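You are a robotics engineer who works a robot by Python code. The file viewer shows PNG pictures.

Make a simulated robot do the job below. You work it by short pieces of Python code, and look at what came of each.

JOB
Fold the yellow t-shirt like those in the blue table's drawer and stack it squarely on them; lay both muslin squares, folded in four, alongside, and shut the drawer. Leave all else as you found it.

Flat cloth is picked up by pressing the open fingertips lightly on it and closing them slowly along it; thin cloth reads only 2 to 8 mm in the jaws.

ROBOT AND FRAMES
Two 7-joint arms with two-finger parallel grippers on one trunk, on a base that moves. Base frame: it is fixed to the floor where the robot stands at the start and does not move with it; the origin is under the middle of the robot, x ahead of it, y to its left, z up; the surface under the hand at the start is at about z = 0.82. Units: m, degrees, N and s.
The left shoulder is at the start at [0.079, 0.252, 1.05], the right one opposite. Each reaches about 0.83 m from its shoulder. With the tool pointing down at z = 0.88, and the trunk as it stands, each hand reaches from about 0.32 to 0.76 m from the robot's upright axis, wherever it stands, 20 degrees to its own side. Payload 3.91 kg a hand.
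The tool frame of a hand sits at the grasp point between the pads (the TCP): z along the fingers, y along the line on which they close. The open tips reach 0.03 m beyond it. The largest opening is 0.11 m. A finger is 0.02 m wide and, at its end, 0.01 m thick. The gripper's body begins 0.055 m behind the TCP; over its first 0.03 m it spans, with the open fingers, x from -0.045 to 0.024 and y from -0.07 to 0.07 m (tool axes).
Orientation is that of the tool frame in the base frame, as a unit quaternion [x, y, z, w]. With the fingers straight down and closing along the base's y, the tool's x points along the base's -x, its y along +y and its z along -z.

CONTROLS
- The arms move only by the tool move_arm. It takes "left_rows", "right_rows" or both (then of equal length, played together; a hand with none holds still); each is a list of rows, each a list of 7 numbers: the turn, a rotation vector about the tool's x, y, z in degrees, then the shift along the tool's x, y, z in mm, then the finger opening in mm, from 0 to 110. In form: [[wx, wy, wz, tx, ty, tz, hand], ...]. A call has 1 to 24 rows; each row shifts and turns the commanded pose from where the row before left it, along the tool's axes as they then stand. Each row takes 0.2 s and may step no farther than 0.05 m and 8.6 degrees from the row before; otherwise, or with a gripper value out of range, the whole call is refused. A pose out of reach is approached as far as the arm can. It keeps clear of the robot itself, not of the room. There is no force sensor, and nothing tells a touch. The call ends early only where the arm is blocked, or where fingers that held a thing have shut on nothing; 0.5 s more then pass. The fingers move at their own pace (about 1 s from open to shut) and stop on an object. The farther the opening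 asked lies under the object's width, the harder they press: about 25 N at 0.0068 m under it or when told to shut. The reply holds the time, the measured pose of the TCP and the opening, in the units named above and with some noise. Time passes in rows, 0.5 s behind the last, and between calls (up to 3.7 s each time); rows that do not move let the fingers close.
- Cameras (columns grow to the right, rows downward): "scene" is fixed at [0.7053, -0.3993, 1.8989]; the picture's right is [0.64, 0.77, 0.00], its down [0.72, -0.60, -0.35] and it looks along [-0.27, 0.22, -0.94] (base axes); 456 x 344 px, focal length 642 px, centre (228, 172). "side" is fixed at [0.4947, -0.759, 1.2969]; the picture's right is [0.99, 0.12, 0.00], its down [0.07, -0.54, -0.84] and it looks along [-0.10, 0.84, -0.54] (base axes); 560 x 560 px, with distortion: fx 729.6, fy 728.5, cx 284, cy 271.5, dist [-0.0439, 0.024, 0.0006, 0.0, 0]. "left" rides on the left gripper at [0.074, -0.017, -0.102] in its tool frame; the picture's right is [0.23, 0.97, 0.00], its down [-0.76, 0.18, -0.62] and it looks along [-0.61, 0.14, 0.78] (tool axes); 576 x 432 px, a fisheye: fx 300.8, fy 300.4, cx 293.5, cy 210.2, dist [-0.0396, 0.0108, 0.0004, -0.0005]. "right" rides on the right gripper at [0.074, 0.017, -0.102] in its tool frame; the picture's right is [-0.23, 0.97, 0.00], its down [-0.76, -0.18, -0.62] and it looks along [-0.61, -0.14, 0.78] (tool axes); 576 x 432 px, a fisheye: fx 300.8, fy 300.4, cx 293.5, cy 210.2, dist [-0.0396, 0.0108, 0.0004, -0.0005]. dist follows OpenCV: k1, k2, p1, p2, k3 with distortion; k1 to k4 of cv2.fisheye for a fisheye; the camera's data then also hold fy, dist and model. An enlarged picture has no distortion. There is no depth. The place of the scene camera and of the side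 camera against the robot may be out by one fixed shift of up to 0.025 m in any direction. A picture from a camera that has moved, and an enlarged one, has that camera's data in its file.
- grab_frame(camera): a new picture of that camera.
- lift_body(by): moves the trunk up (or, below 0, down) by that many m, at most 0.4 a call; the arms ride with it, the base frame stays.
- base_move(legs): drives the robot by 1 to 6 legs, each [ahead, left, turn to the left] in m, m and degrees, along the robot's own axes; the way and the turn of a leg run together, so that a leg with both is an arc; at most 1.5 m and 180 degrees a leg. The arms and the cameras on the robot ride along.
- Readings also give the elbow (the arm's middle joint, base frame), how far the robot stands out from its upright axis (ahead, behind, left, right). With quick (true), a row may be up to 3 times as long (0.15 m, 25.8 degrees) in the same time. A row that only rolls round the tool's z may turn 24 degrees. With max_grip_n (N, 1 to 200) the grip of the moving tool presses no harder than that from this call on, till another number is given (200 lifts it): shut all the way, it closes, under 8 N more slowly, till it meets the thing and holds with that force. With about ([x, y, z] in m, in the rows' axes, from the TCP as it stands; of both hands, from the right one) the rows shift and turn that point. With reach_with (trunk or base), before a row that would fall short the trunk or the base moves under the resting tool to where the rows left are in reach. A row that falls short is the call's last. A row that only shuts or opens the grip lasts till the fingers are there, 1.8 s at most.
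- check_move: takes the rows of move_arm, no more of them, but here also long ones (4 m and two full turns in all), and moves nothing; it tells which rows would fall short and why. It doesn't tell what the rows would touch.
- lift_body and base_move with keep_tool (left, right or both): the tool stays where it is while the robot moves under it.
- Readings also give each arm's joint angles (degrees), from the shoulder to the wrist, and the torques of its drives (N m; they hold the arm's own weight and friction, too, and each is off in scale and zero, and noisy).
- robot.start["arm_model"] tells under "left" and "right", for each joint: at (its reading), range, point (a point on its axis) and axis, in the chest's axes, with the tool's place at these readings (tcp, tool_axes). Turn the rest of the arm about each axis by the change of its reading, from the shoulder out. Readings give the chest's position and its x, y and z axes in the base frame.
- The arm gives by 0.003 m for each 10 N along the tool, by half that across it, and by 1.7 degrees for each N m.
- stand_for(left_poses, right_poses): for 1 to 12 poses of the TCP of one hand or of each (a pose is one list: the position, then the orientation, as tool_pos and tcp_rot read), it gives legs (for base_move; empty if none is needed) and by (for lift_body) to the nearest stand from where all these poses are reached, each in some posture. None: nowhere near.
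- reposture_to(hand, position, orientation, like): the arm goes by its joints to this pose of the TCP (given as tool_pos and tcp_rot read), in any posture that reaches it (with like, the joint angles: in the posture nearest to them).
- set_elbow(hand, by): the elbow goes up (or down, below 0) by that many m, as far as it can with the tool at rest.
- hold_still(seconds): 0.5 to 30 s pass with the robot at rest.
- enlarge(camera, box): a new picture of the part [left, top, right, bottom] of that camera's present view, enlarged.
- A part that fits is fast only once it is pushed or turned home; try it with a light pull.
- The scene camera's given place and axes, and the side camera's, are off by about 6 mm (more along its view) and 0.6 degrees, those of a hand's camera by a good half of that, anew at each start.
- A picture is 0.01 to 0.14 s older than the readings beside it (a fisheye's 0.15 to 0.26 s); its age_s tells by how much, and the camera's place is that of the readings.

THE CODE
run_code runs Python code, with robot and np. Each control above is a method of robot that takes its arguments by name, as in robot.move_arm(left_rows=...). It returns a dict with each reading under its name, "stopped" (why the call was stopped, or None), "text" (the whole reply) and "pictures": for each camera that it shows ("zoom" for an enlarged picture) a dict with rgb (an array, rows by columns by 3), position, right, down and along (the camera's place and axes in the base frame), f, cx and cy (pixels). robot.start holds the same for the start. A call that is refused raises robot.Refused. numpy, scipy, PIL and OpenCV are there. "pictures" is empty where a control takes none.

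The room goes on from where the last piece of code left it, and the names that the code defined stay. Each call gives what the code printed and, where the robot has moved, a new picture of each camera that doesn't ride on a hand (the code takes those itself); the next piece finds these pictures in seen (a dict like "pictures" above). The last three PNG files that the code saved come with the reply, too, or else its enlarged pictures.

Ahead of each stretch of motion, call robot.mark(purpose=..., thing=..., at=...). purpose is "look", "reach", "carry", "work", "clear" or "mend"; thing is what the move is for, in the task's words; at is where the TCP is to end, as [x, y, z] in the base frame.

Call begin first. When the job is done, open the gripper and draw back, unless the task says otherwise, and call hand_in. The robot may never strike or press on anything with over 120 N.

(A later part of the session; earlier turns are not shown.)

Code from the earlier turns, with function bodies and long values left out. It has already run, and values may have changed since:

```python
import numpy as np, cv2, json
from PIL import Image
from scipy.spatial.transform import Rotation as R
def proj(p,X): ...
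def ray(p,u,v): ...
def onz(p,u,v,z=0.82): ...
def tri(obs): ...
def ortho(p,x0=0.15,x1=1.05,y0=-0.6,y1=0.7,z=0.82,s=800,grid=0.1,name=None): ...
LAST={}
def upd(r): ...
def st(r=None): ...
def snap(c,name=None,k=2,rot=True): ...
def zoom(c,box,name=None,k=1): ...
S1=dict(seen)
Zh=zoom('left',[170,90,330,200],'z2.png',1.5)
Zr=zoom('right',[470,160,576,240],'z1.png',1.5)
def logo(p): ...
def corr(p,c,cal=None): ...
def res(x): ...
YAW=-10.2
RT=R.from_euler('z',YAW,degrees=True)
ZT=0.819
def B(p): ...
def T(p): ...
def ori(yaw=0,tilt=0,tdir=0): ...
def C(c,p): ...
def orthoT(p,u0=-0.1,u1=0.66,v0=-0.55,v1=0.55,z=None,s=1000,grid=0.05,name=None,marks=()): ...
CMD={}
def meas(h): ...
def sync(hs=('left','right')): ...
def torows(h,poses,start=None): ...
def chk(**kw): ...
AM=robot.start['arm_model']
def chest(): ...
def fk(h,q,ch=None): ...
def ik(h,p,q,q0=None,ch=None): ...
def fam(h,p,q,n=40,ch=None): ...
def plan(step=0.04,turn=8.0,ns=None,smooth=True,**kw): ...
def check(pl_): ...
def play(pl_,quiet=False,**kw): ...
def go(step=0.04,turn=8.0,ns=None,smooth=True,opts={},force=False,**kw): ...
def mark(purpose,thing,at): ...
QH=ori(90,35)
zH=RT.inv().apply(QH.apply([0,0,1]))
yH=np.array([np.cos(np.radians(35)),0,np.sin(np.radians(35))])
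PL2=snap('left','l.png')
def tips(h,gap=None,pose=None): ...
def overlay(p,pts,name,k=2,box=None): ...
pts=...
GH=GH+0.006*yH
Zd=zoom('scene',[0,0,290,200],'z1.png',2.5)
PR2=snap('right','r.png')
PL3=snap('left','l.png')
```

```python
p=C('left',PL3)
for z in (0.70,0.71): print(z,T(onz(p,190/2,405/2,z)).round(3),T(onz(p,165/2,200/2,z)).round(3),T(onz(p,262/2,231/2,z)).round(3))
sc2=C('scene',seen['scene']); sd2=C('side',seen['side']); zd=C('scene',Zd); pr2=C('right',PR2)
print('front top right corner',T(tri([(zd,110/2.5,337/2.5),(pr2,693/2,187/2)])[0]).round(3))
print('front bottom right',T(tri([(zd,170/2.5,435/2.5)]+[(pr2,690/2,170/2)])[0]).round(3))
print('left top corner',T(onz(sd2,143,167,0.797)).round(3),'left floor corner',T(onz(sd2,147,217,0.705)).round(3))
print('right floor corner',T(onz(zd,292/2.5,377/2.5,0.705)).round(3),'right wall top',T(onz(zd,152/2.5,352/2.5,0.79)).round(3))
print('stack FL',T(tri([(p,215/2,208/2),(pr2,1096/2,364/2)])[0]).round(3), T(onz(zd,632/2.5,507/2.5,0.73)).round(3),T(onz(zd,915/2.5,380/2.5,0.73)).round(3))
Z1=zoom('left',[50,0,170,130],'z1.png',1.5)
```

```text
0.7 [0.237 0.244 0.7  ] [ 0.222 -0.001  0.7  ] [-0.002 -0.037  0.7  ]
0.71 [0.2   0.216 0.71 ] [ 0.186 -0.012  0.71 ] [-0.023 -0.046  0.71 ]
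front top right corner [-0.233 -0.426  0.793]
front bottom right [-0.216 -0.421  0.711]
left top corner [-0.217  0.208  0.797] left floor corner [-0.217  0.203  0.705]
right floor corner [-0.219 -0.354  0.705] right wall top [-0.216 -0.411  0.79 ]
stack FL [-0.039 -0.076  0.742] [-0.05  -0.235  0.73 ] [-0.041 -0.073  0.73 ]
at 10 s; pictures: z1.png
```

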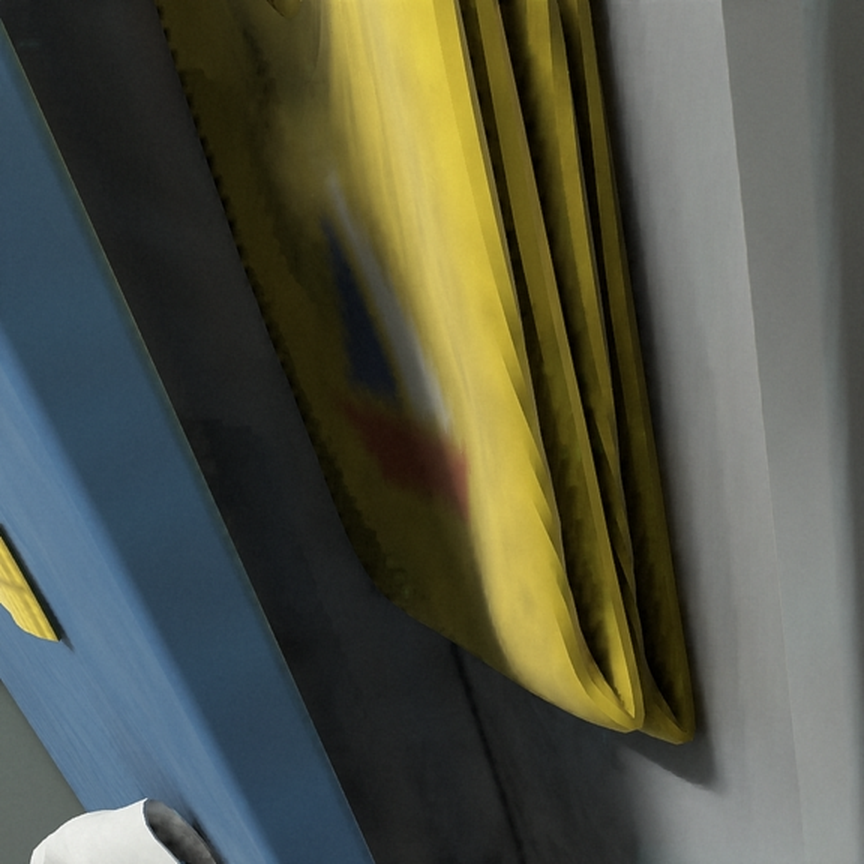

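```python
z1=C('left',Z1)
for z in(0.73,0.745): print(z,T(onz(z1,380/1.5,592/1.5,z)).round(3),T(onz(z1,630/1.5,728/1.5,z)).round(3),T(onz(z1,160/1.5,10/1.5,z)).round(3))
mark('work',"open the drawer",GH+[-0.37,0,0])
r=robot.base_move(legs=[[-0.13,0,0]],keep_tool='left'); st(r); sync()
p0=T(CMD['left'][0]); print(p0, LAST['left_joint torques'])
go(step=0.015,left=[(p0+[-0.10,0,0],None,0)])
print(LAST['left_joint torques'])
Zd=zoom('scene',[0,0,290,200],'z1.png',2.5)
```

```text
0.73 [ 0.191 -0.05   0.73 ] [-0.017 -0.064  0.73 ] [ 0.202 -0.208  0.73 ]
0.745 [ 0.128 -0.065  0.745] [-0.054 -0.077  0.745] [ 0.138 -0.204  0.745]
t 15.2 stopped stopped in leg 1: the robot was blocked (the scanner: something stands in the base's way); the commanded pose is now the measured one base [-0.4032, 0.1264, -9.6] chest [-0.345, 0.1171, 1.0604] trunk [-0.311, 0.203]
  left [0.0068, 0.0225, 0.7603] [-0.611, 0.73, -0.235, 0.197] gap 0.0176 q [123.5, 1.0, -115.2, 115.3, -132.8, 85.3, 33.5] elbow [0.0381, 0.2869, 1.0391]
  right [-0.1321, -0.3239, 0.9557] [0.078, 0.997, -0.001, 0.003] gap 0.1102 q [43.4, 94.5, 7.3, 131.6, 105.0, -99.9, 42.2] elbow [-0.4011, -0.465, 1.084]
[-0.27547613 -0.10321385  0.7603    ] [14.92, -0.45, 7.33, 1.15, -0.55, 0.33, -0.01]
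left at [-0.3673 -0.1031  0.7595] err mm [ 8.2  0.2 -0.8] deg 0.8 gap 0.0176 q [120.0, -6.0, -116.0, 126.0, -133.0, 99.0, 47.0] elb [-0.3   0.12  1.02]
[7.23, -5.93, 6.4, 7.16, 1.57, -1.37, 0.21]
at 17 s; pictures: scene, side, z1.png
```

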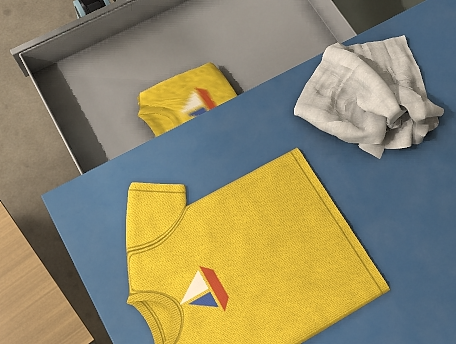

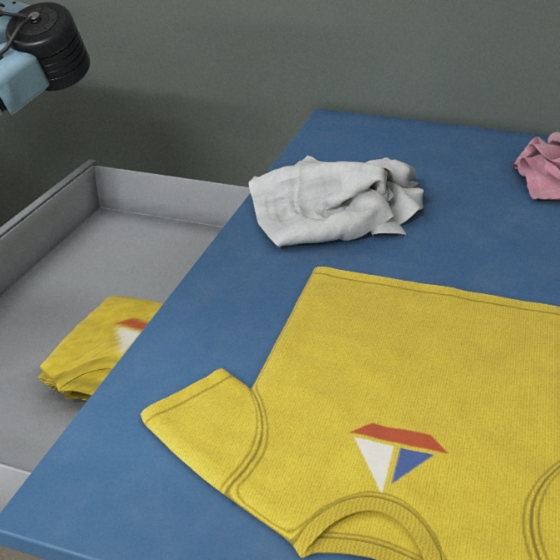

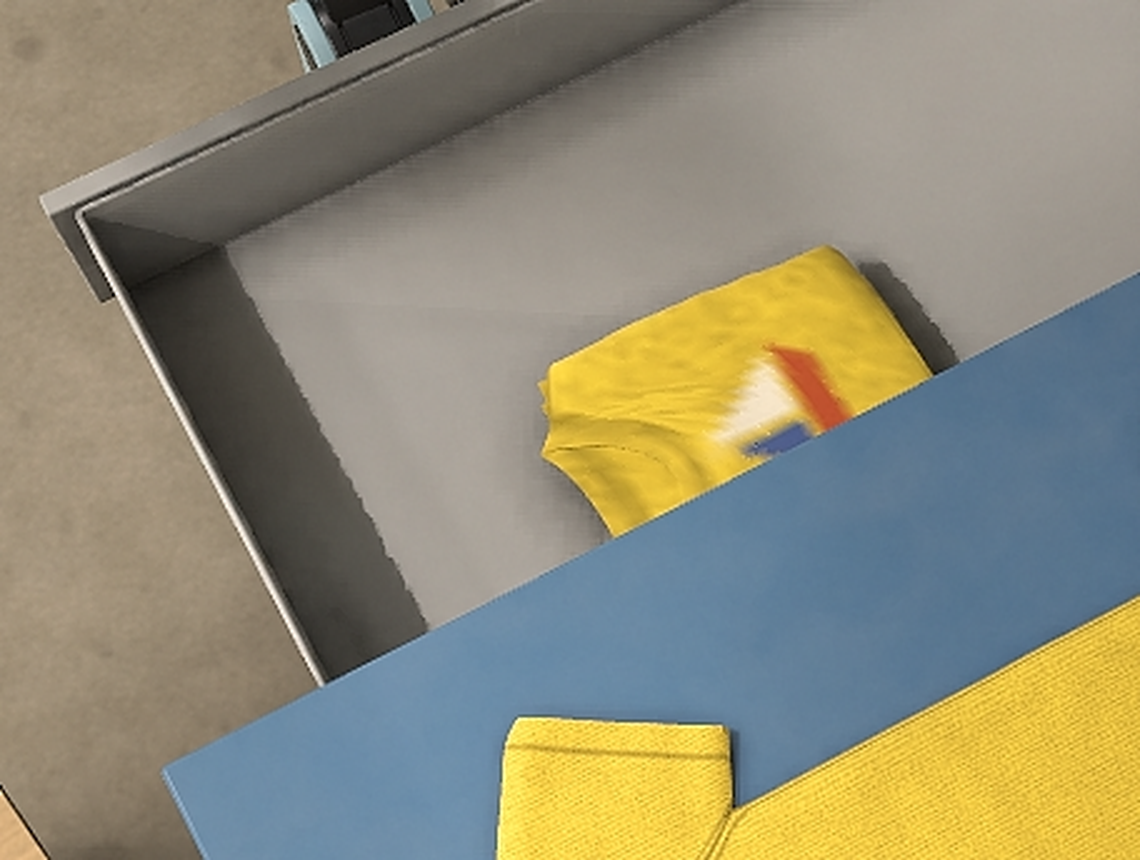

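```python
S3=dict(seen)
Zsd=zoom('side',[20,270,180,430],'z1.png',1.6)
Zsc=zoom('scene',[125,50,255,148])
PL4=snap('left','l.png'); PR4=snap('right')
a=orthoT(C('scene',Zsc),-0.2,0.08,-0.32,0.0,z=0.742,s=1800,grid=0.02); b=orthoT(C('side',Zsd),-0.2,0.08,-0.32,0.0,z=0.742,s=1800,grid=0.02); c=orthoT(C('left',PL4),-0.2,0.08,-0.32,0.0,z=0.742,s=1800,grid=0.02); d=orthoT(C('right',PR4),-0.2,0.08,-0.32,0.0,z=0.742,s=1800,grid=0.02)
Image.fromarray(np.vstack([np.hstack([a,b]),np.hstack([c,d])])).save('o1.png')
```

```text
at 17 s; pictures: z1.png, l.png, o1.png
```

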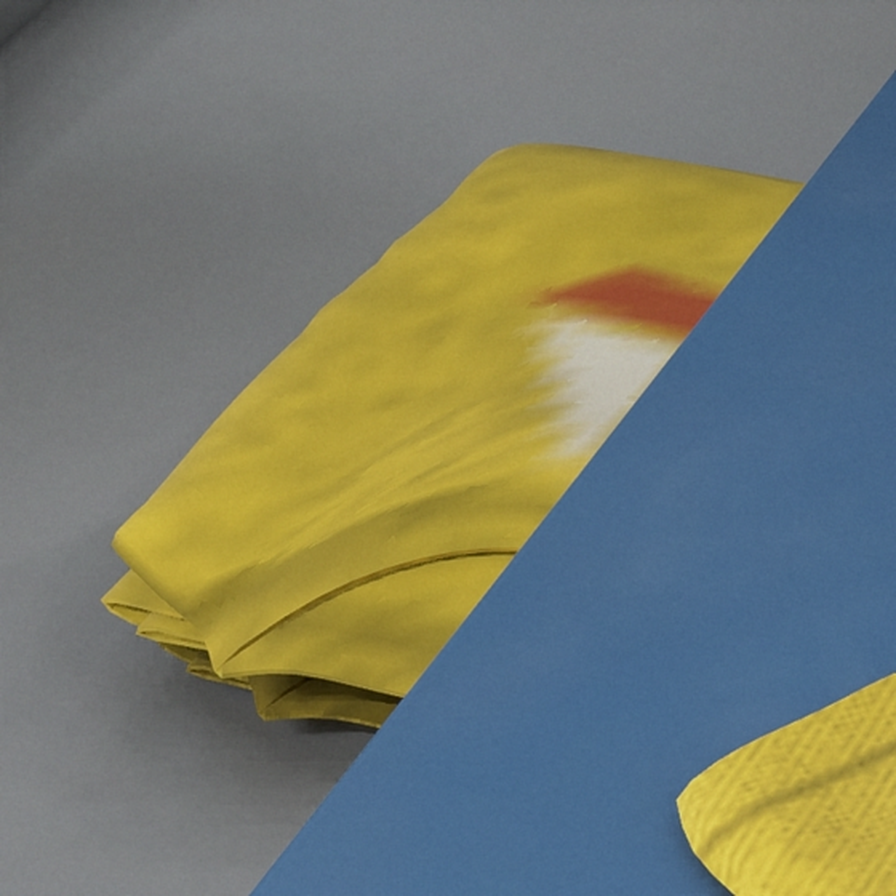

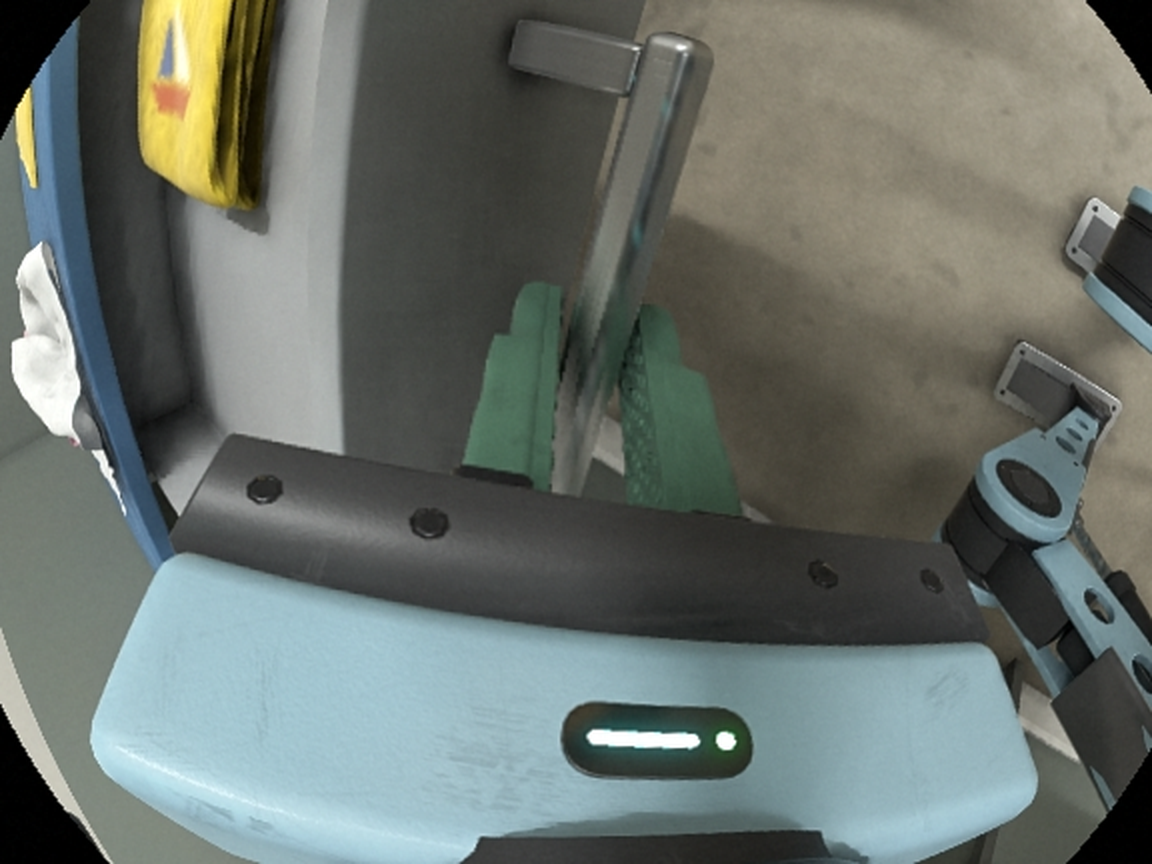

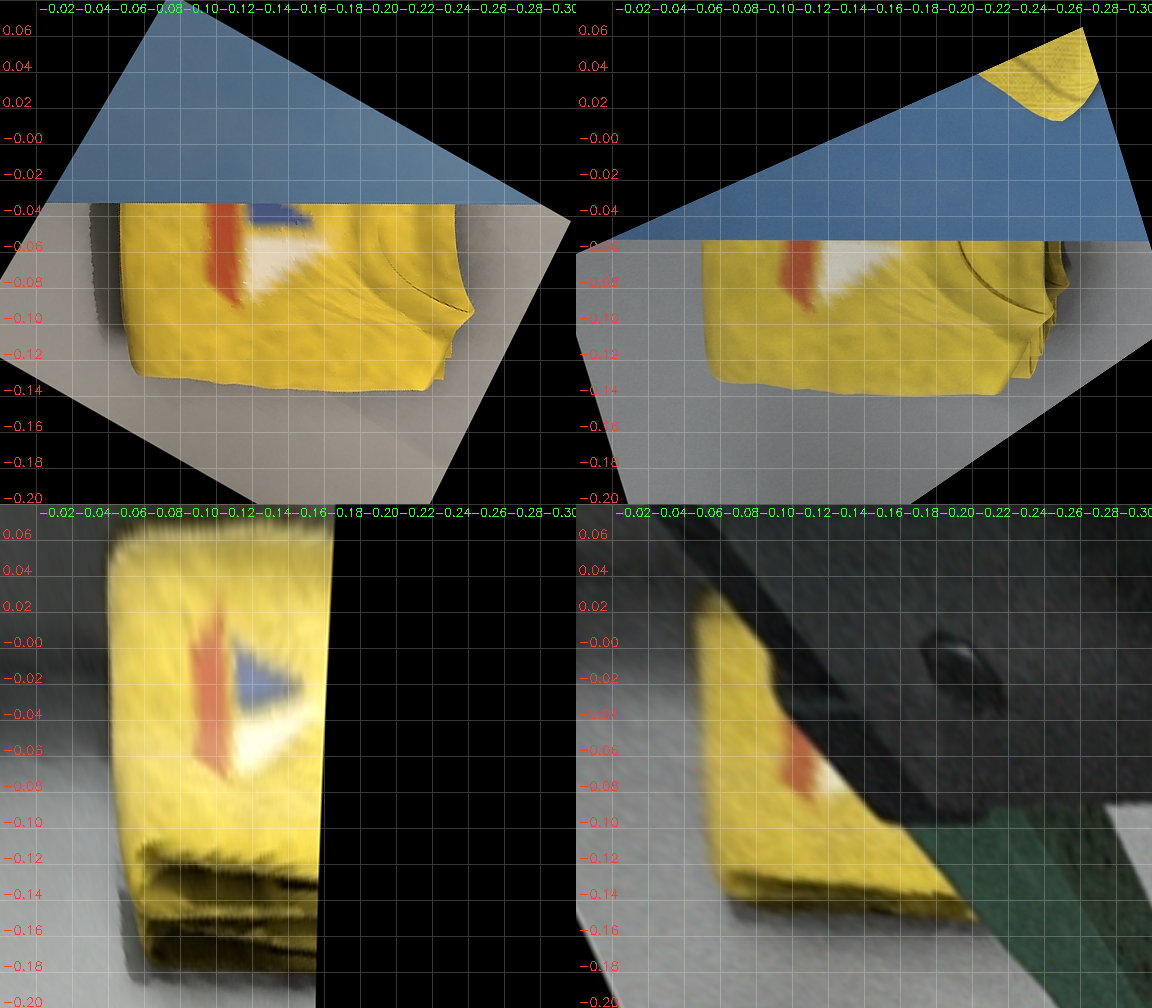

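```python
sync(['left']); p0=T(CMD['left'][0]); CMD['left'][2]=0
mark('work',"push the drawer in, to stand at the table",[-0.036,-0.1035,0.760])
ok=go(step=[0.04,0.015],left=[([-0.07,-0.1035,0.760],QH,0),([-0.036,-0.1035,0.760],QH,0)])
print(LAST['left_joint torques'])
PL5=snap('left','l.png')
```

```text
left at [-0.0519 -0.1039  0.7607] err mm [-15.9  -0.4   0.7] deg 1.3 gap 0.0176 q [121.0, -1.0, -112.0, 68.0, -120.0, 60.0, -6.0] elb [-0.29  0.15  1.02]
[20.17, 1.58, 5.76, -4.51, -2.19, -1.28, 0.09]
at 20 s; pictures: scene, side, l.png
```

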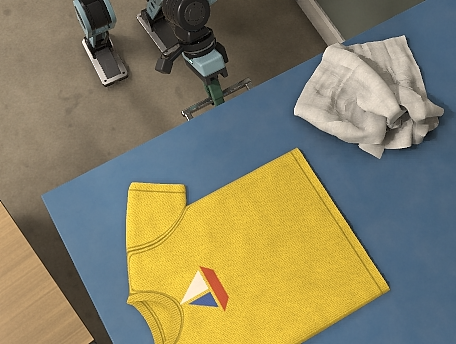

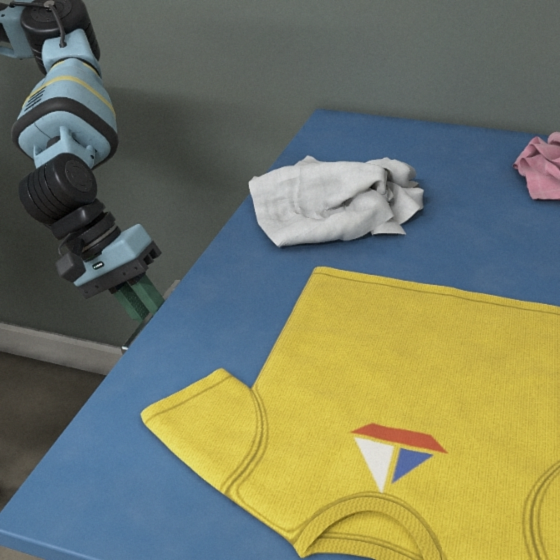

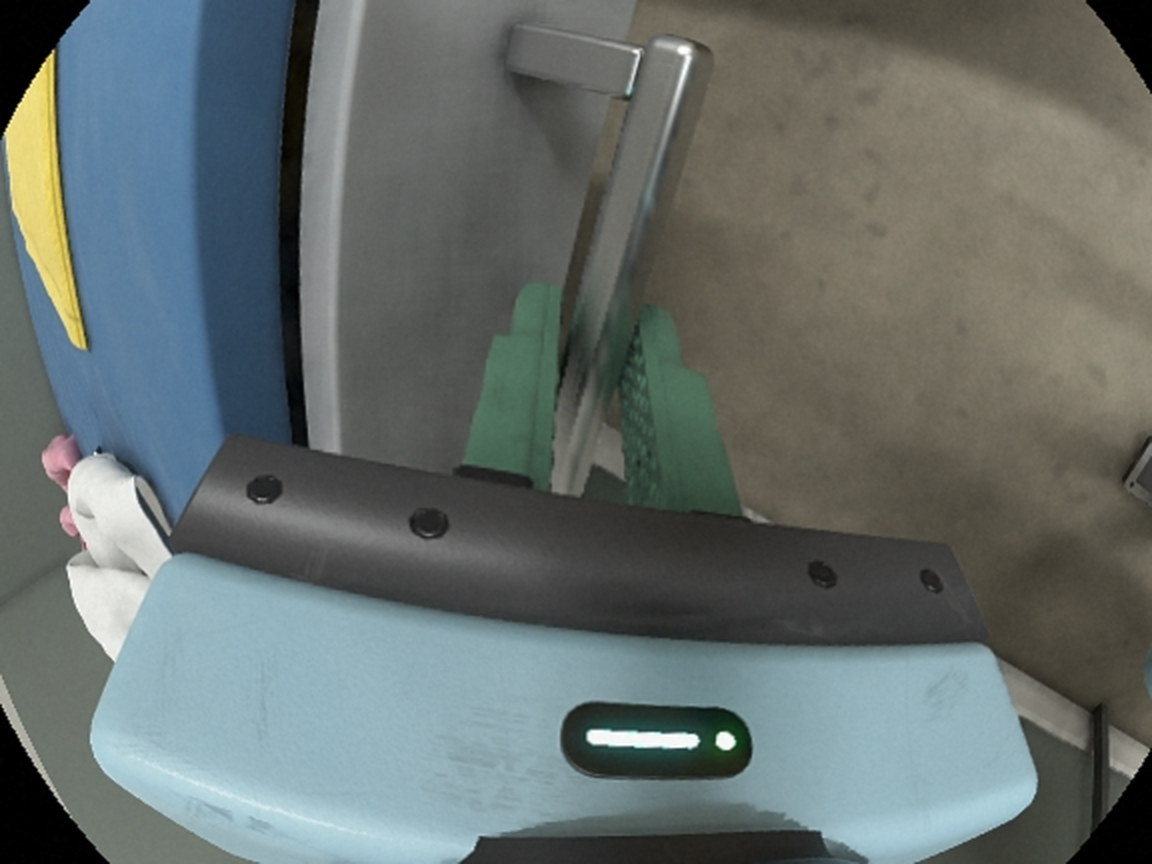

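```python
def stance(u,v,hd=0,dz=0,dx=0,bow=33):
    Rb=RT*R.from_euler('z',hd,degrees=True)
    return B([u,v,0])+Rb.apply([0.0595+dx,0,1.0605+dz]), (Rb*R.from_euler('y',bow,degrees=True)).as_matrix()
def best(h,p,q,ch,br=-1,n=8):
    rg=np.array(AM[h]['range']); o=[]
    seeds=[[100,20,-80,100,70,-80,40],[120,10,-100,60,70,-70,0],[80,60,-40,120,90,-90,40],[140,10,-110,100,90,-80,90],[90,20,-60,100,40,-90,-40],[60,10,-40,100,10,-90,100],[150,40,-100,130,100,-80,-60]]
    for s in seeds:
        s=np.array(s,float)
        if br>0: s[4]-=180; s[5]*=-1; s[6]+=180 if s[6]<0 else -180
        x,e=ik(h,B(p),q,s,ch)
        if e<1 and np.sign(x[5])==br: o.append((np.minimum(x-rg[:,0],rg[:,1]-x).min(),x,T(fk(h,x,ch)[2][3])))
    if not o: return None
    m,x,el=max(o,key=lambda a:a[0]); return round(m),x.round(0).tolist(),el.round(2).tolist()
ch=stance(-0.30,-0.24)
for nm,p,tl in(('grasp',[0.384,-0.06,0.85],0),('lift',[0.40,-0.06,1.2],55),('rel',[0.09,-0.06,0.85],25)):
    for yaw,br in((-90,-1),(90,-1),(90,1),(0,1),(0,-1)):
        print('L',nm,yaw,br,best('left',p,ori(yaw,tl),ch,br))
    for yaw in (90,-90):
        print('R',nm,yaw,best('right',[p[0],-0.42,p[2]],ori(yaw,tl),ch))
```

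```text
L grasp -90 -1 (32, [128.0, 15.0, -105.0, 46.0, 103.0, -83.0, -60.0], [0.11, 0.07, 1.07])
L grasp 90 -1 (32, [128.0, 15.0, -106.0, 46.0, 104.0, -83.0, 120.0], [0.11, 0.07, 1.07])
L grasp 90 1 (32, [128.0, 15.0, -106.0, 46.0, -76.0, 83.0, -60.0], [0.1, 0.07, 1.07])
L grasp 0 1 (23, [122.0, 15.0, -90.0, 46.0, -91.0, 89.0, -149.0], [0.1, 0.07, 1.04])
L grasp 0 -1 (33, [129.0, 14.0, -109.0, 46.0, 107.0, -82.0, 30.0], [0.1, 0.07, 1.08])
R grasp 90 (32, [128.0, 15.0, -105.0, 46.0, 103.0, -83.0, -60.0], [0.1, -0.55, 1.07])
R grasp -90 (32, [128.0, 15.0, -106.0, 46.0, 104.0, -83.0, 120.0], [0.1, -0.55, 1.07])
L lift -90 -1 (30, [138.0, 26.0, -66.0, 77.0, 55.0, -85.0, -46.0], [0.07, 0.13, 1.14])
L lift 90 -1 (27, [134.0, 24.0, -59.0, 76.0, 50.0, -88.0, 132.0], [0.08, 0.13, 1.12])
L lift 90 1 (29, [141.0, 27.0, -71.0, 76.0, -122.0, 83.0, -44.0], [0.07, 0.14, 1.15])
L lift 0 1 (31, [139.0, 26.0, -67.0, 76.0, -124.0, 84.0, -135.0], [0.07, 0.14, 1.14])
L lift 0 -1 (30, [139.0, 26.0, -67.0, 76.0, 56.0, -85.0, 45.0], [0.07, 0.14, 1.14])
R lift 90 (30, [138.0, 26.0, -66.0, 76.0, 55.0, -85.0, -46.0], [0.07, -0.61, 1.14])
R lift -90 (27, [134.0, 24.0, -59.0, 77.0, 50.0, -88.0, 132.0], [0.08, -0.61, 1.12])
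L rel -90 -1 None
L rel 90 -1 None
L rel 90 1 None
L rel 0 1 None
L rel 0 -1 None
R rel 90 None
R rel -90 None
at 20 s; pictures: none, as the robot has not moved
```

```python
# true commanded pose lies 8.2 mm behind my record
CMD['left'][0]=B(T(CMD['left'][0])+[-0.0082,0,0.0008])
pm=T(meas('left')[0])
mark('clear',"drawer handle",[-0.2,0.11,1.0])
go(step=[0.04,0.03,0.045],left=[(pm,None,36),(pm-0.05*zH,None,36),([-0.17,-0.04,0.93],ori(80,20),44)])
sync(['left'])
b=best('left',[-0.2,0.11,1.0],ori(-90,0),chest()); print(b)
def repost(h,p,q,like):
    r=robot.reposture_to(hand=h,position=[float(x) for x in B(p)],orientation=[float(x) for x in q.as_quat()],like=[float(x) for x in like]); upd(r)
    CMD[h][0]=B(p); CMD[h][1]=q; print(r.get('stopped'),T(meas(h)[0]).round(4),LAST[h+'_joint angles'],LAST['time'])
repost('left',[-0.2,0.11,1.0],ori(-90,0),b[1])
b=best('right',[-0.2,-0.25,1.0],ori(90,0),chest()); print(b)
chk(right=[([-0.2,-0.27,1.0],ori(90,0)),([-0.02,-0.26,0.85],ori(90,0))])
```

```text
left at [-0.1683 -0.0393  0.9269] err mm [ 1.7  0.7 -3.1] deg 0.7 gap 0.0443 q [140.0, 18.0, -100.0, 101.0, -94.0, 79.0, -17.0] elb [-0.31  0.26  1.14]
(18, [152.0, 37.0, -105.0, 101.0, 113.0, -89.0, -30.0], [-0.38, 0.36, 1.18])
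None [-0.2002  0.1103  0.9997] [148.9, 38.1, -100.1, 101.4, 110.9, -92.1, -29.0] 27.5
(17, [153.0, 39.0, -105.0, 103.0, 113.0, -89.0, -29.0], [-0.37, -0.51, 1.18])
right hand would fall short: row 2 (row 2: joint 2 at its end (1 is at the shoulder); short by 0.106 m and 0.0 degrees; another posture of the arm reaches the last pose; with reach_with the robot looks for a place from which the rows are in reach)
at 28 s; pictures: scene, side
```

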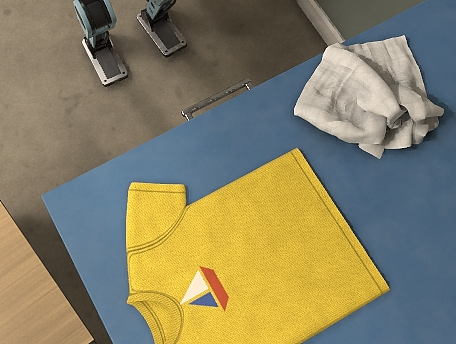

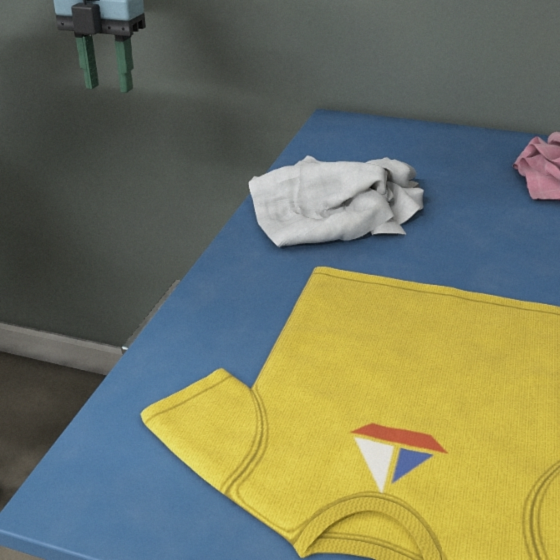

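```python
def base_T():
    x,y,h=LAST['robot x, y, heading']; p=T([x,y,0]); return np.array([p[0],p[1],h-YAW])
def base_to(u,v,hd=0,keep=None):
    b=base_T(); dh=hd-b[2]
    d=R.from_euler('z',-(b[2]+dh/2),degrees=True).apply([u-b[0],v-b[1],0])
    if abs(dh)>1e-3: d=d*(np.radians(dh)/2)/np.sin(np.radians(dh)/2)
    kw={'keep_tool':keep} if keep else {}
    r=robot.base_move(legs=[[float(d[0]),float(d[1]),float(dh)]],**kw); upd(r); sync()
    print('base',base_T().round(3),r.get('stopped'),'t',LAST['time'],[T(meas(h)[0]).round(3) for h in('left','right')])
mark('reach','yellow t-shirt',[0.2,-0.42,1.0])
repost('right',[-0.2,-0.255,1.0],ori(90,0),[149,38,-100,101,111,-92,-29])
base_to(-0.30,-0.24,0)
PL6=snap('left'); PR6=snap('right')
a=orthoT(C('left',PL6),0,0.62,-0.52,0.05,name=None); b=orthoT(C('right',PR6),0,0.62,-0.52,0.05,name=None)
Image.fromarray(np.hstack([a,b])).save('o1.png')
orthoT(C('scene',S1['scene']),0,0.62,-0.52,0.05,s=1500,name='o2.png',grid=0.05);
```

```text
None [-0.1998 -0.2551  1.0004] [146.0, 40.5, -95.8, 102.8, 109.0, -95.1, -26.8] 32.0
base [-0.302 -0.237  0.3  ] None t 35.0 [array([ 0.2  , -0.055,  1.   ]), array([ 0.198, -0.42 ,  1.   ])]
at 35 s; pictures: scene, side, o1.png, o2.png
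```

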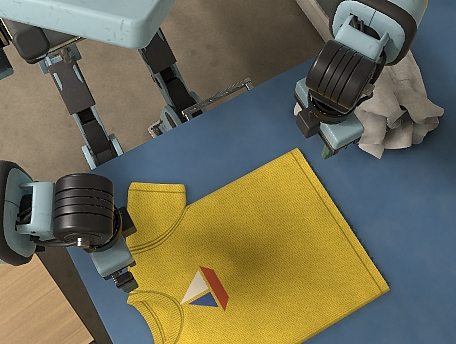

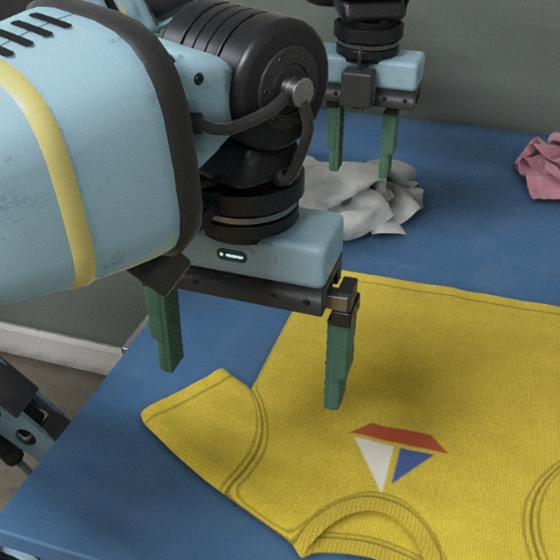

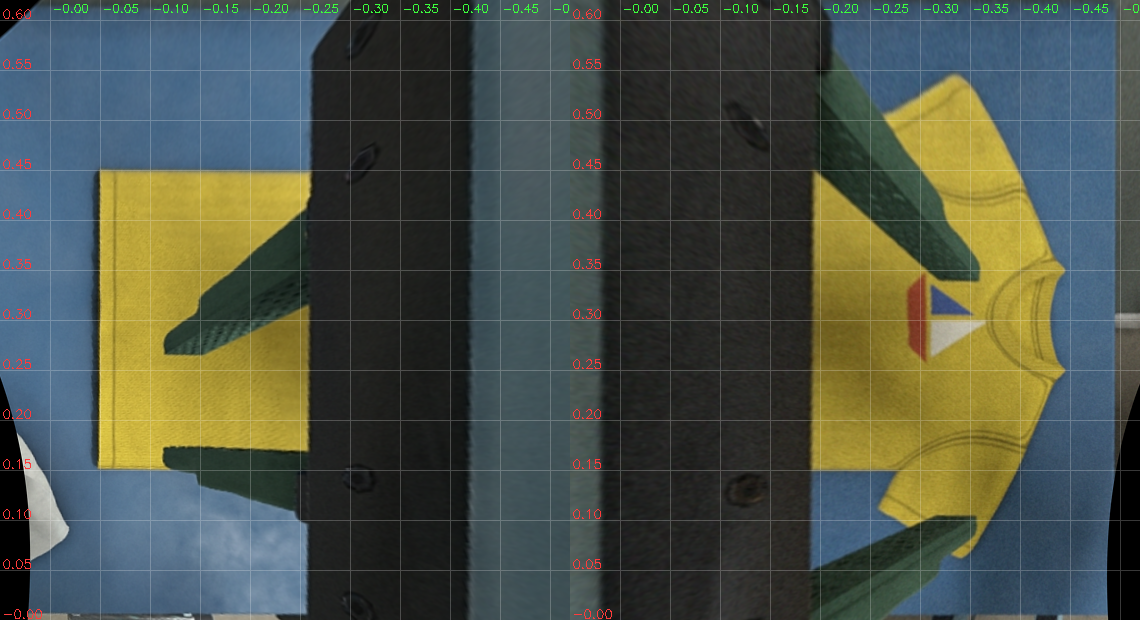

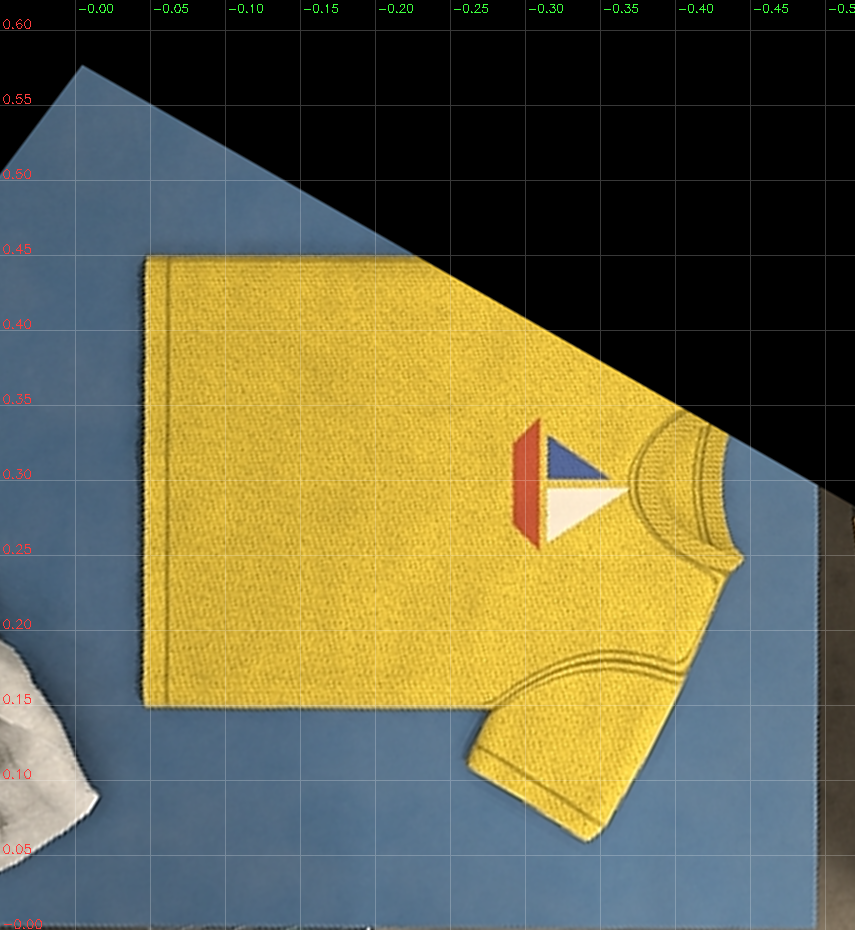

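```python
def zoomT(c,pt,half,name,k=1.5,pic=None):
    p=pic or snap(c); u,v=proj(C(c,p),B(pt)); H,W=p['rgb'].shape[:2]
    hv=half*H/W if c in('scene',) else half
    box=[max(0,u-half),max(0,v-hv),min(W,u+half),min(H,v+hv)]
    return zoom(c,box,name,k)
z=zoomT('left',[0.36,-0.047,0.82],50,'z1.png',pic=PL6)
z=zoomT('right',[0.30,-0.42,0.82],70,'z2.png',pic=PR6)
```

```text
at 35 s; pictures: z1.png, z2.png
```

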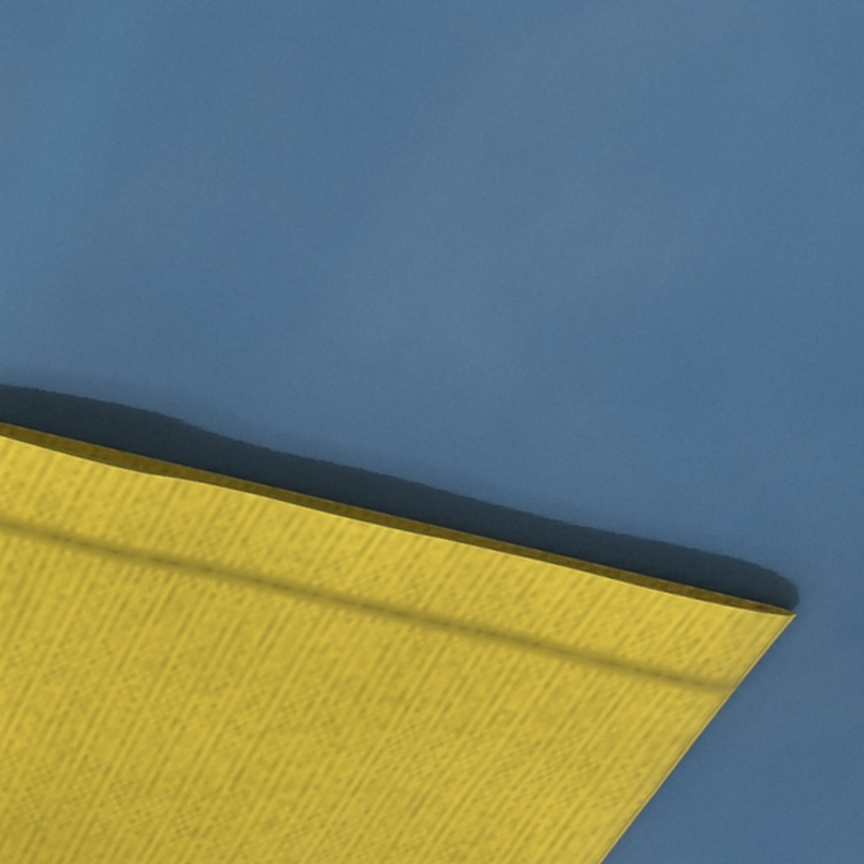

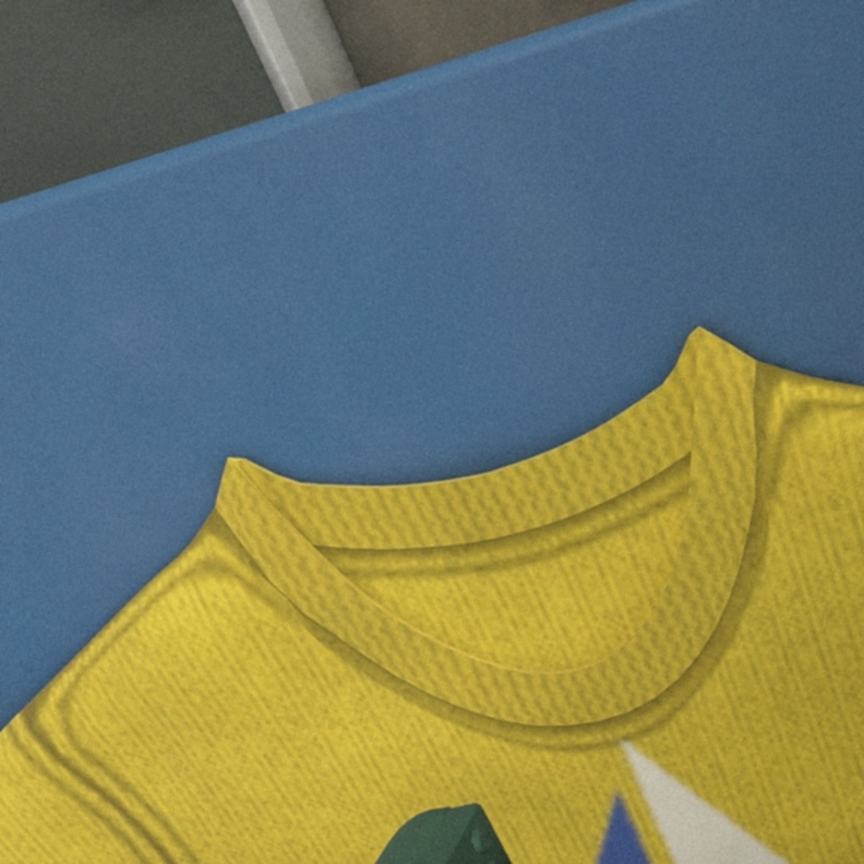

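```python
CMD['left'][2]=CMD['right'][2]=110.
QL=ori(-90,0); QR=ori(90,0)
def at(uv,h): return np.array([uv[0],uv[1],ZT+0.03+h])   # TCP for tips h above the table
gl=(0.384,-0.063); gr=(0.384,-0.402)
mark('reach','yellow t-shirt',at(gl,0))
go(step=[0.04,0.025],left=[(at(gl,0.05),QL,46),(at(gl,0.012),QL,46)],right=[(at(gr,0.05),QR,46),(at(gr,0.012),QR,46)])
tq0={h:np.array(LAST[h+'_joint torques']) for h in('left','right')}; print(tq0)
go(step=0.006,left=[(at(gl,0.001),QL,46)],right=[(at(gr,0.001),QR,46)])
print({h:(np.array(LAST[h+'_joint torques'])-tq0[h]).round(2) for h in('left','right')})
PL7=snap('left','l.png'); PR7=snap('right','r.png')
```

```text
left at [ 0.3843 -0.0626  0.8608] err mm [ 0.3  0.4 -0.2] deg 0.4 gap 0.0464 q [129.0, 13.0, -105.0, 45.0, 103.0, -84.0, -60.0] elb [0.1  0.07 1.07]
right at [ 0.3844 -0.402   0.8611] err mm [0.4 0.  0.1] deg 0.2 gap 0.0461 q [127.0, 15.0, -99.0, 47.0, 98.0, -86.0, -58.0] elb [ 0.11 -0.54  1.07]
{'left': array([ 2.285e+01,  1.500e-01,  5.650e+00, -8.000e-01,  0.000e+00,
        2.000e-02,  4.000e-02]), 'right': array([ 3.319e+01,  1.160e+00,  4.760e+00, -1.290e+00, -7.000e-02,
        2.000e-02,  0.000e+00])}
left at [ 0.3835 -0.063   0.8576] err mm [-0.5  0.   7.6] deg 0.4 gap 0.0454 q [128.0, 13.0, -104.0, 45.0, 103.0, -84.0, -60.0] elb [0.1  0.07 1.07]
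right at [ 0.3836 -0.4023  0.8546] err mm [-0.4 -0.3  4.6] deg 0.3 gap 0.0457 q [126.0, 15.0, -99.0, 47.0, 98.0, -86.0, -58.0] elb [ 0.11 -0.54  1.06]
{'left': array([-7.87, -0.47, -2.66,  0.96,  0.05,  0.05,  0.01]), 'right': array([-5.92, -1.5 , -1.2 ,  0.15,  0.13, -0.22, -0.05])}
at 38 s; pictures: scene, side, l.png, r.png
```

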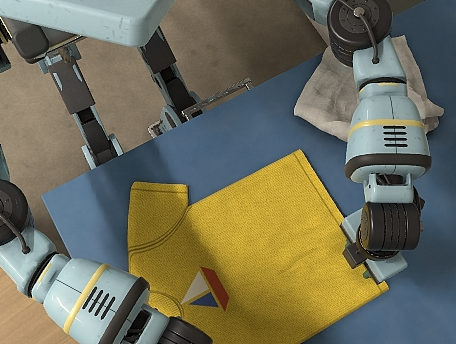

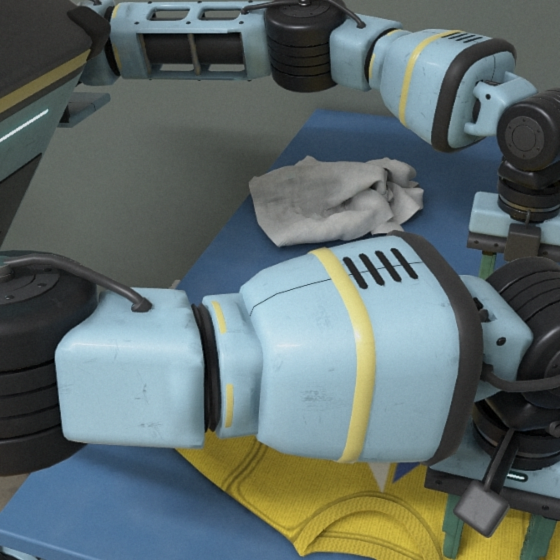

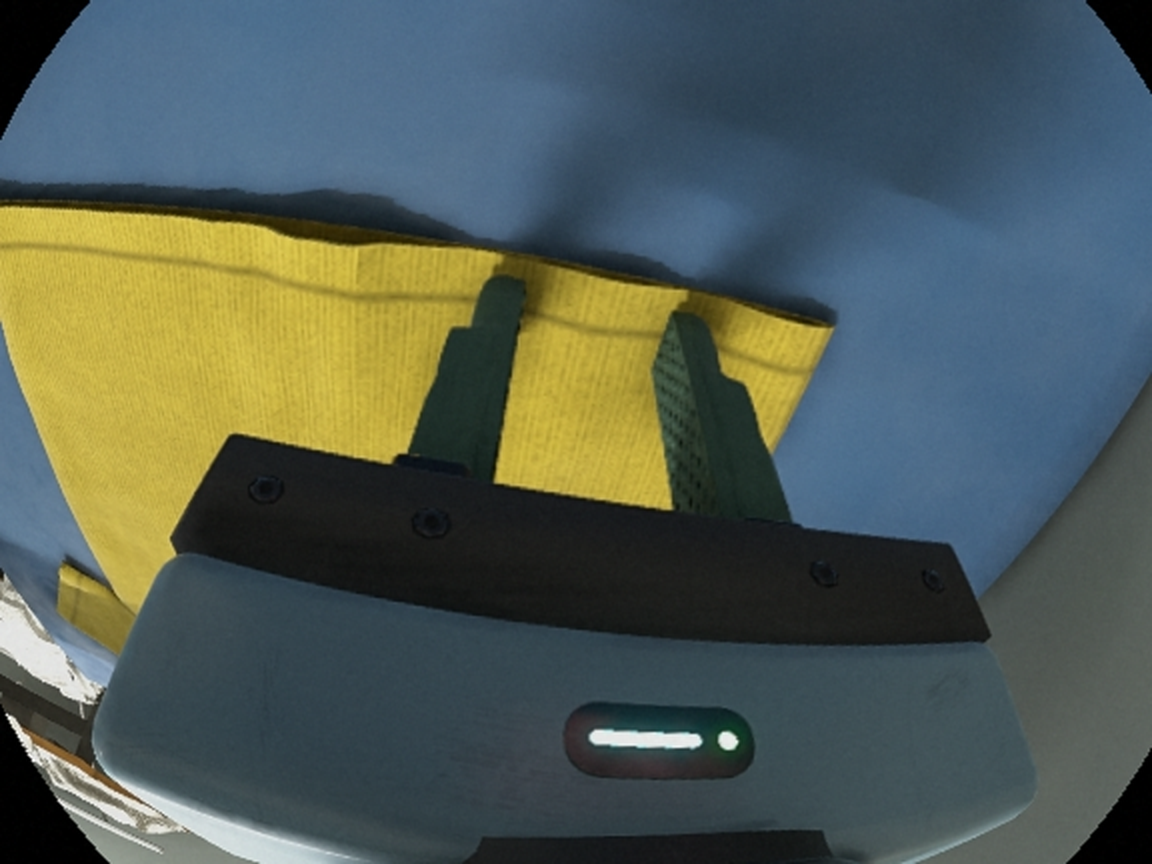

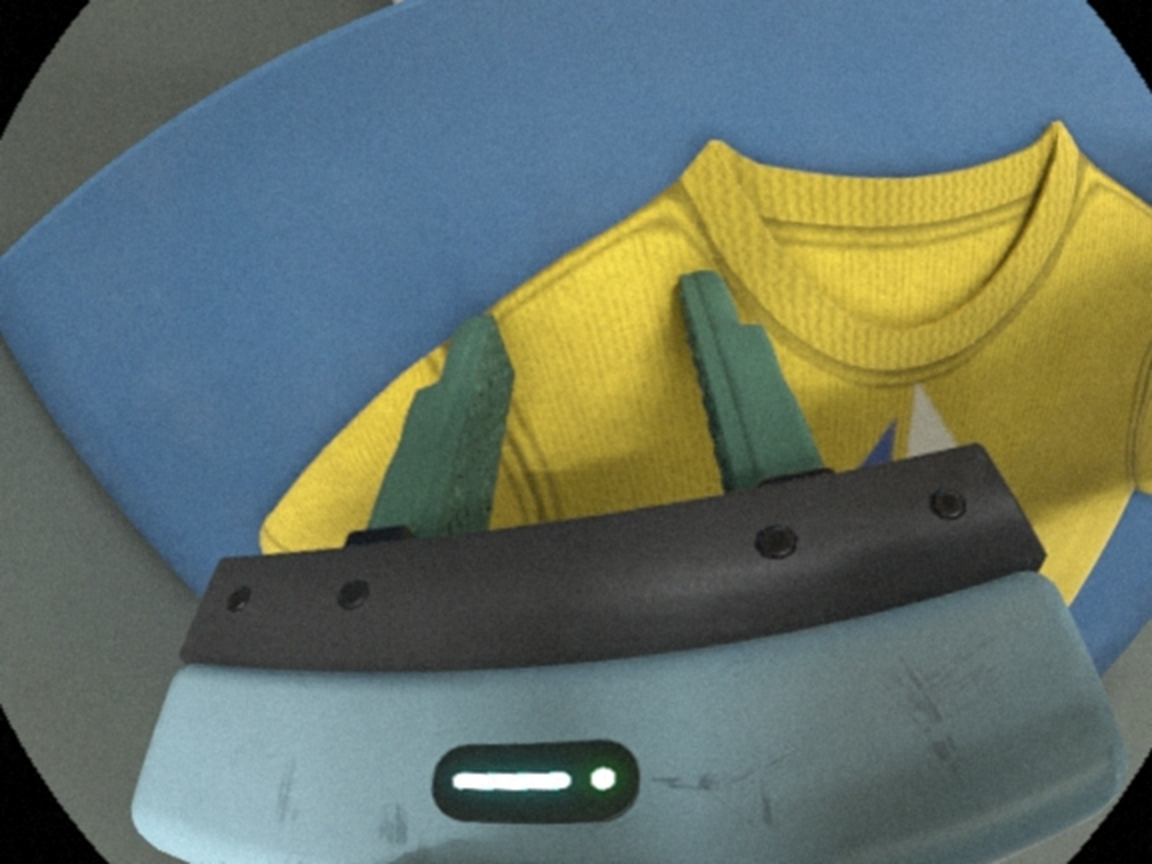

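```python
mark('work','yellow t-shirt: pinch',at(gl,0.005))
go(step=0.006,ns=[1,8,1],left=[(at(gl,0.005),QL,46),(None,None,0),(None,None,0)],right=[(at(gr,0.002),QR,46),(None,None,0),(None,None,0)])
PL7=snap('left','l.png'); PR7=snap('right','r.png')
```

```text
left at [ 0.3836 -0.0633  0.8579] err mm [-0.4 -0.3  3.9] deg 0.3 gap 0.0065 q [128.0, 13.0, -104.0, 45.0, 103.0, -84.0, -60.0] elb [0.1  0.07 1.07]
right at [ 0.3838 -0.4019  0.8548] err mm [-0.2  0.1  3.8] deg 0.3 gap 0.0061 q [126.0, 15.0, -99.0, 47.0, 98.0, -86.0, -57.0] elb [ 0.11 -0.54  1.06]
at 46 s; pictures: scene, side, l.png, r.png
```

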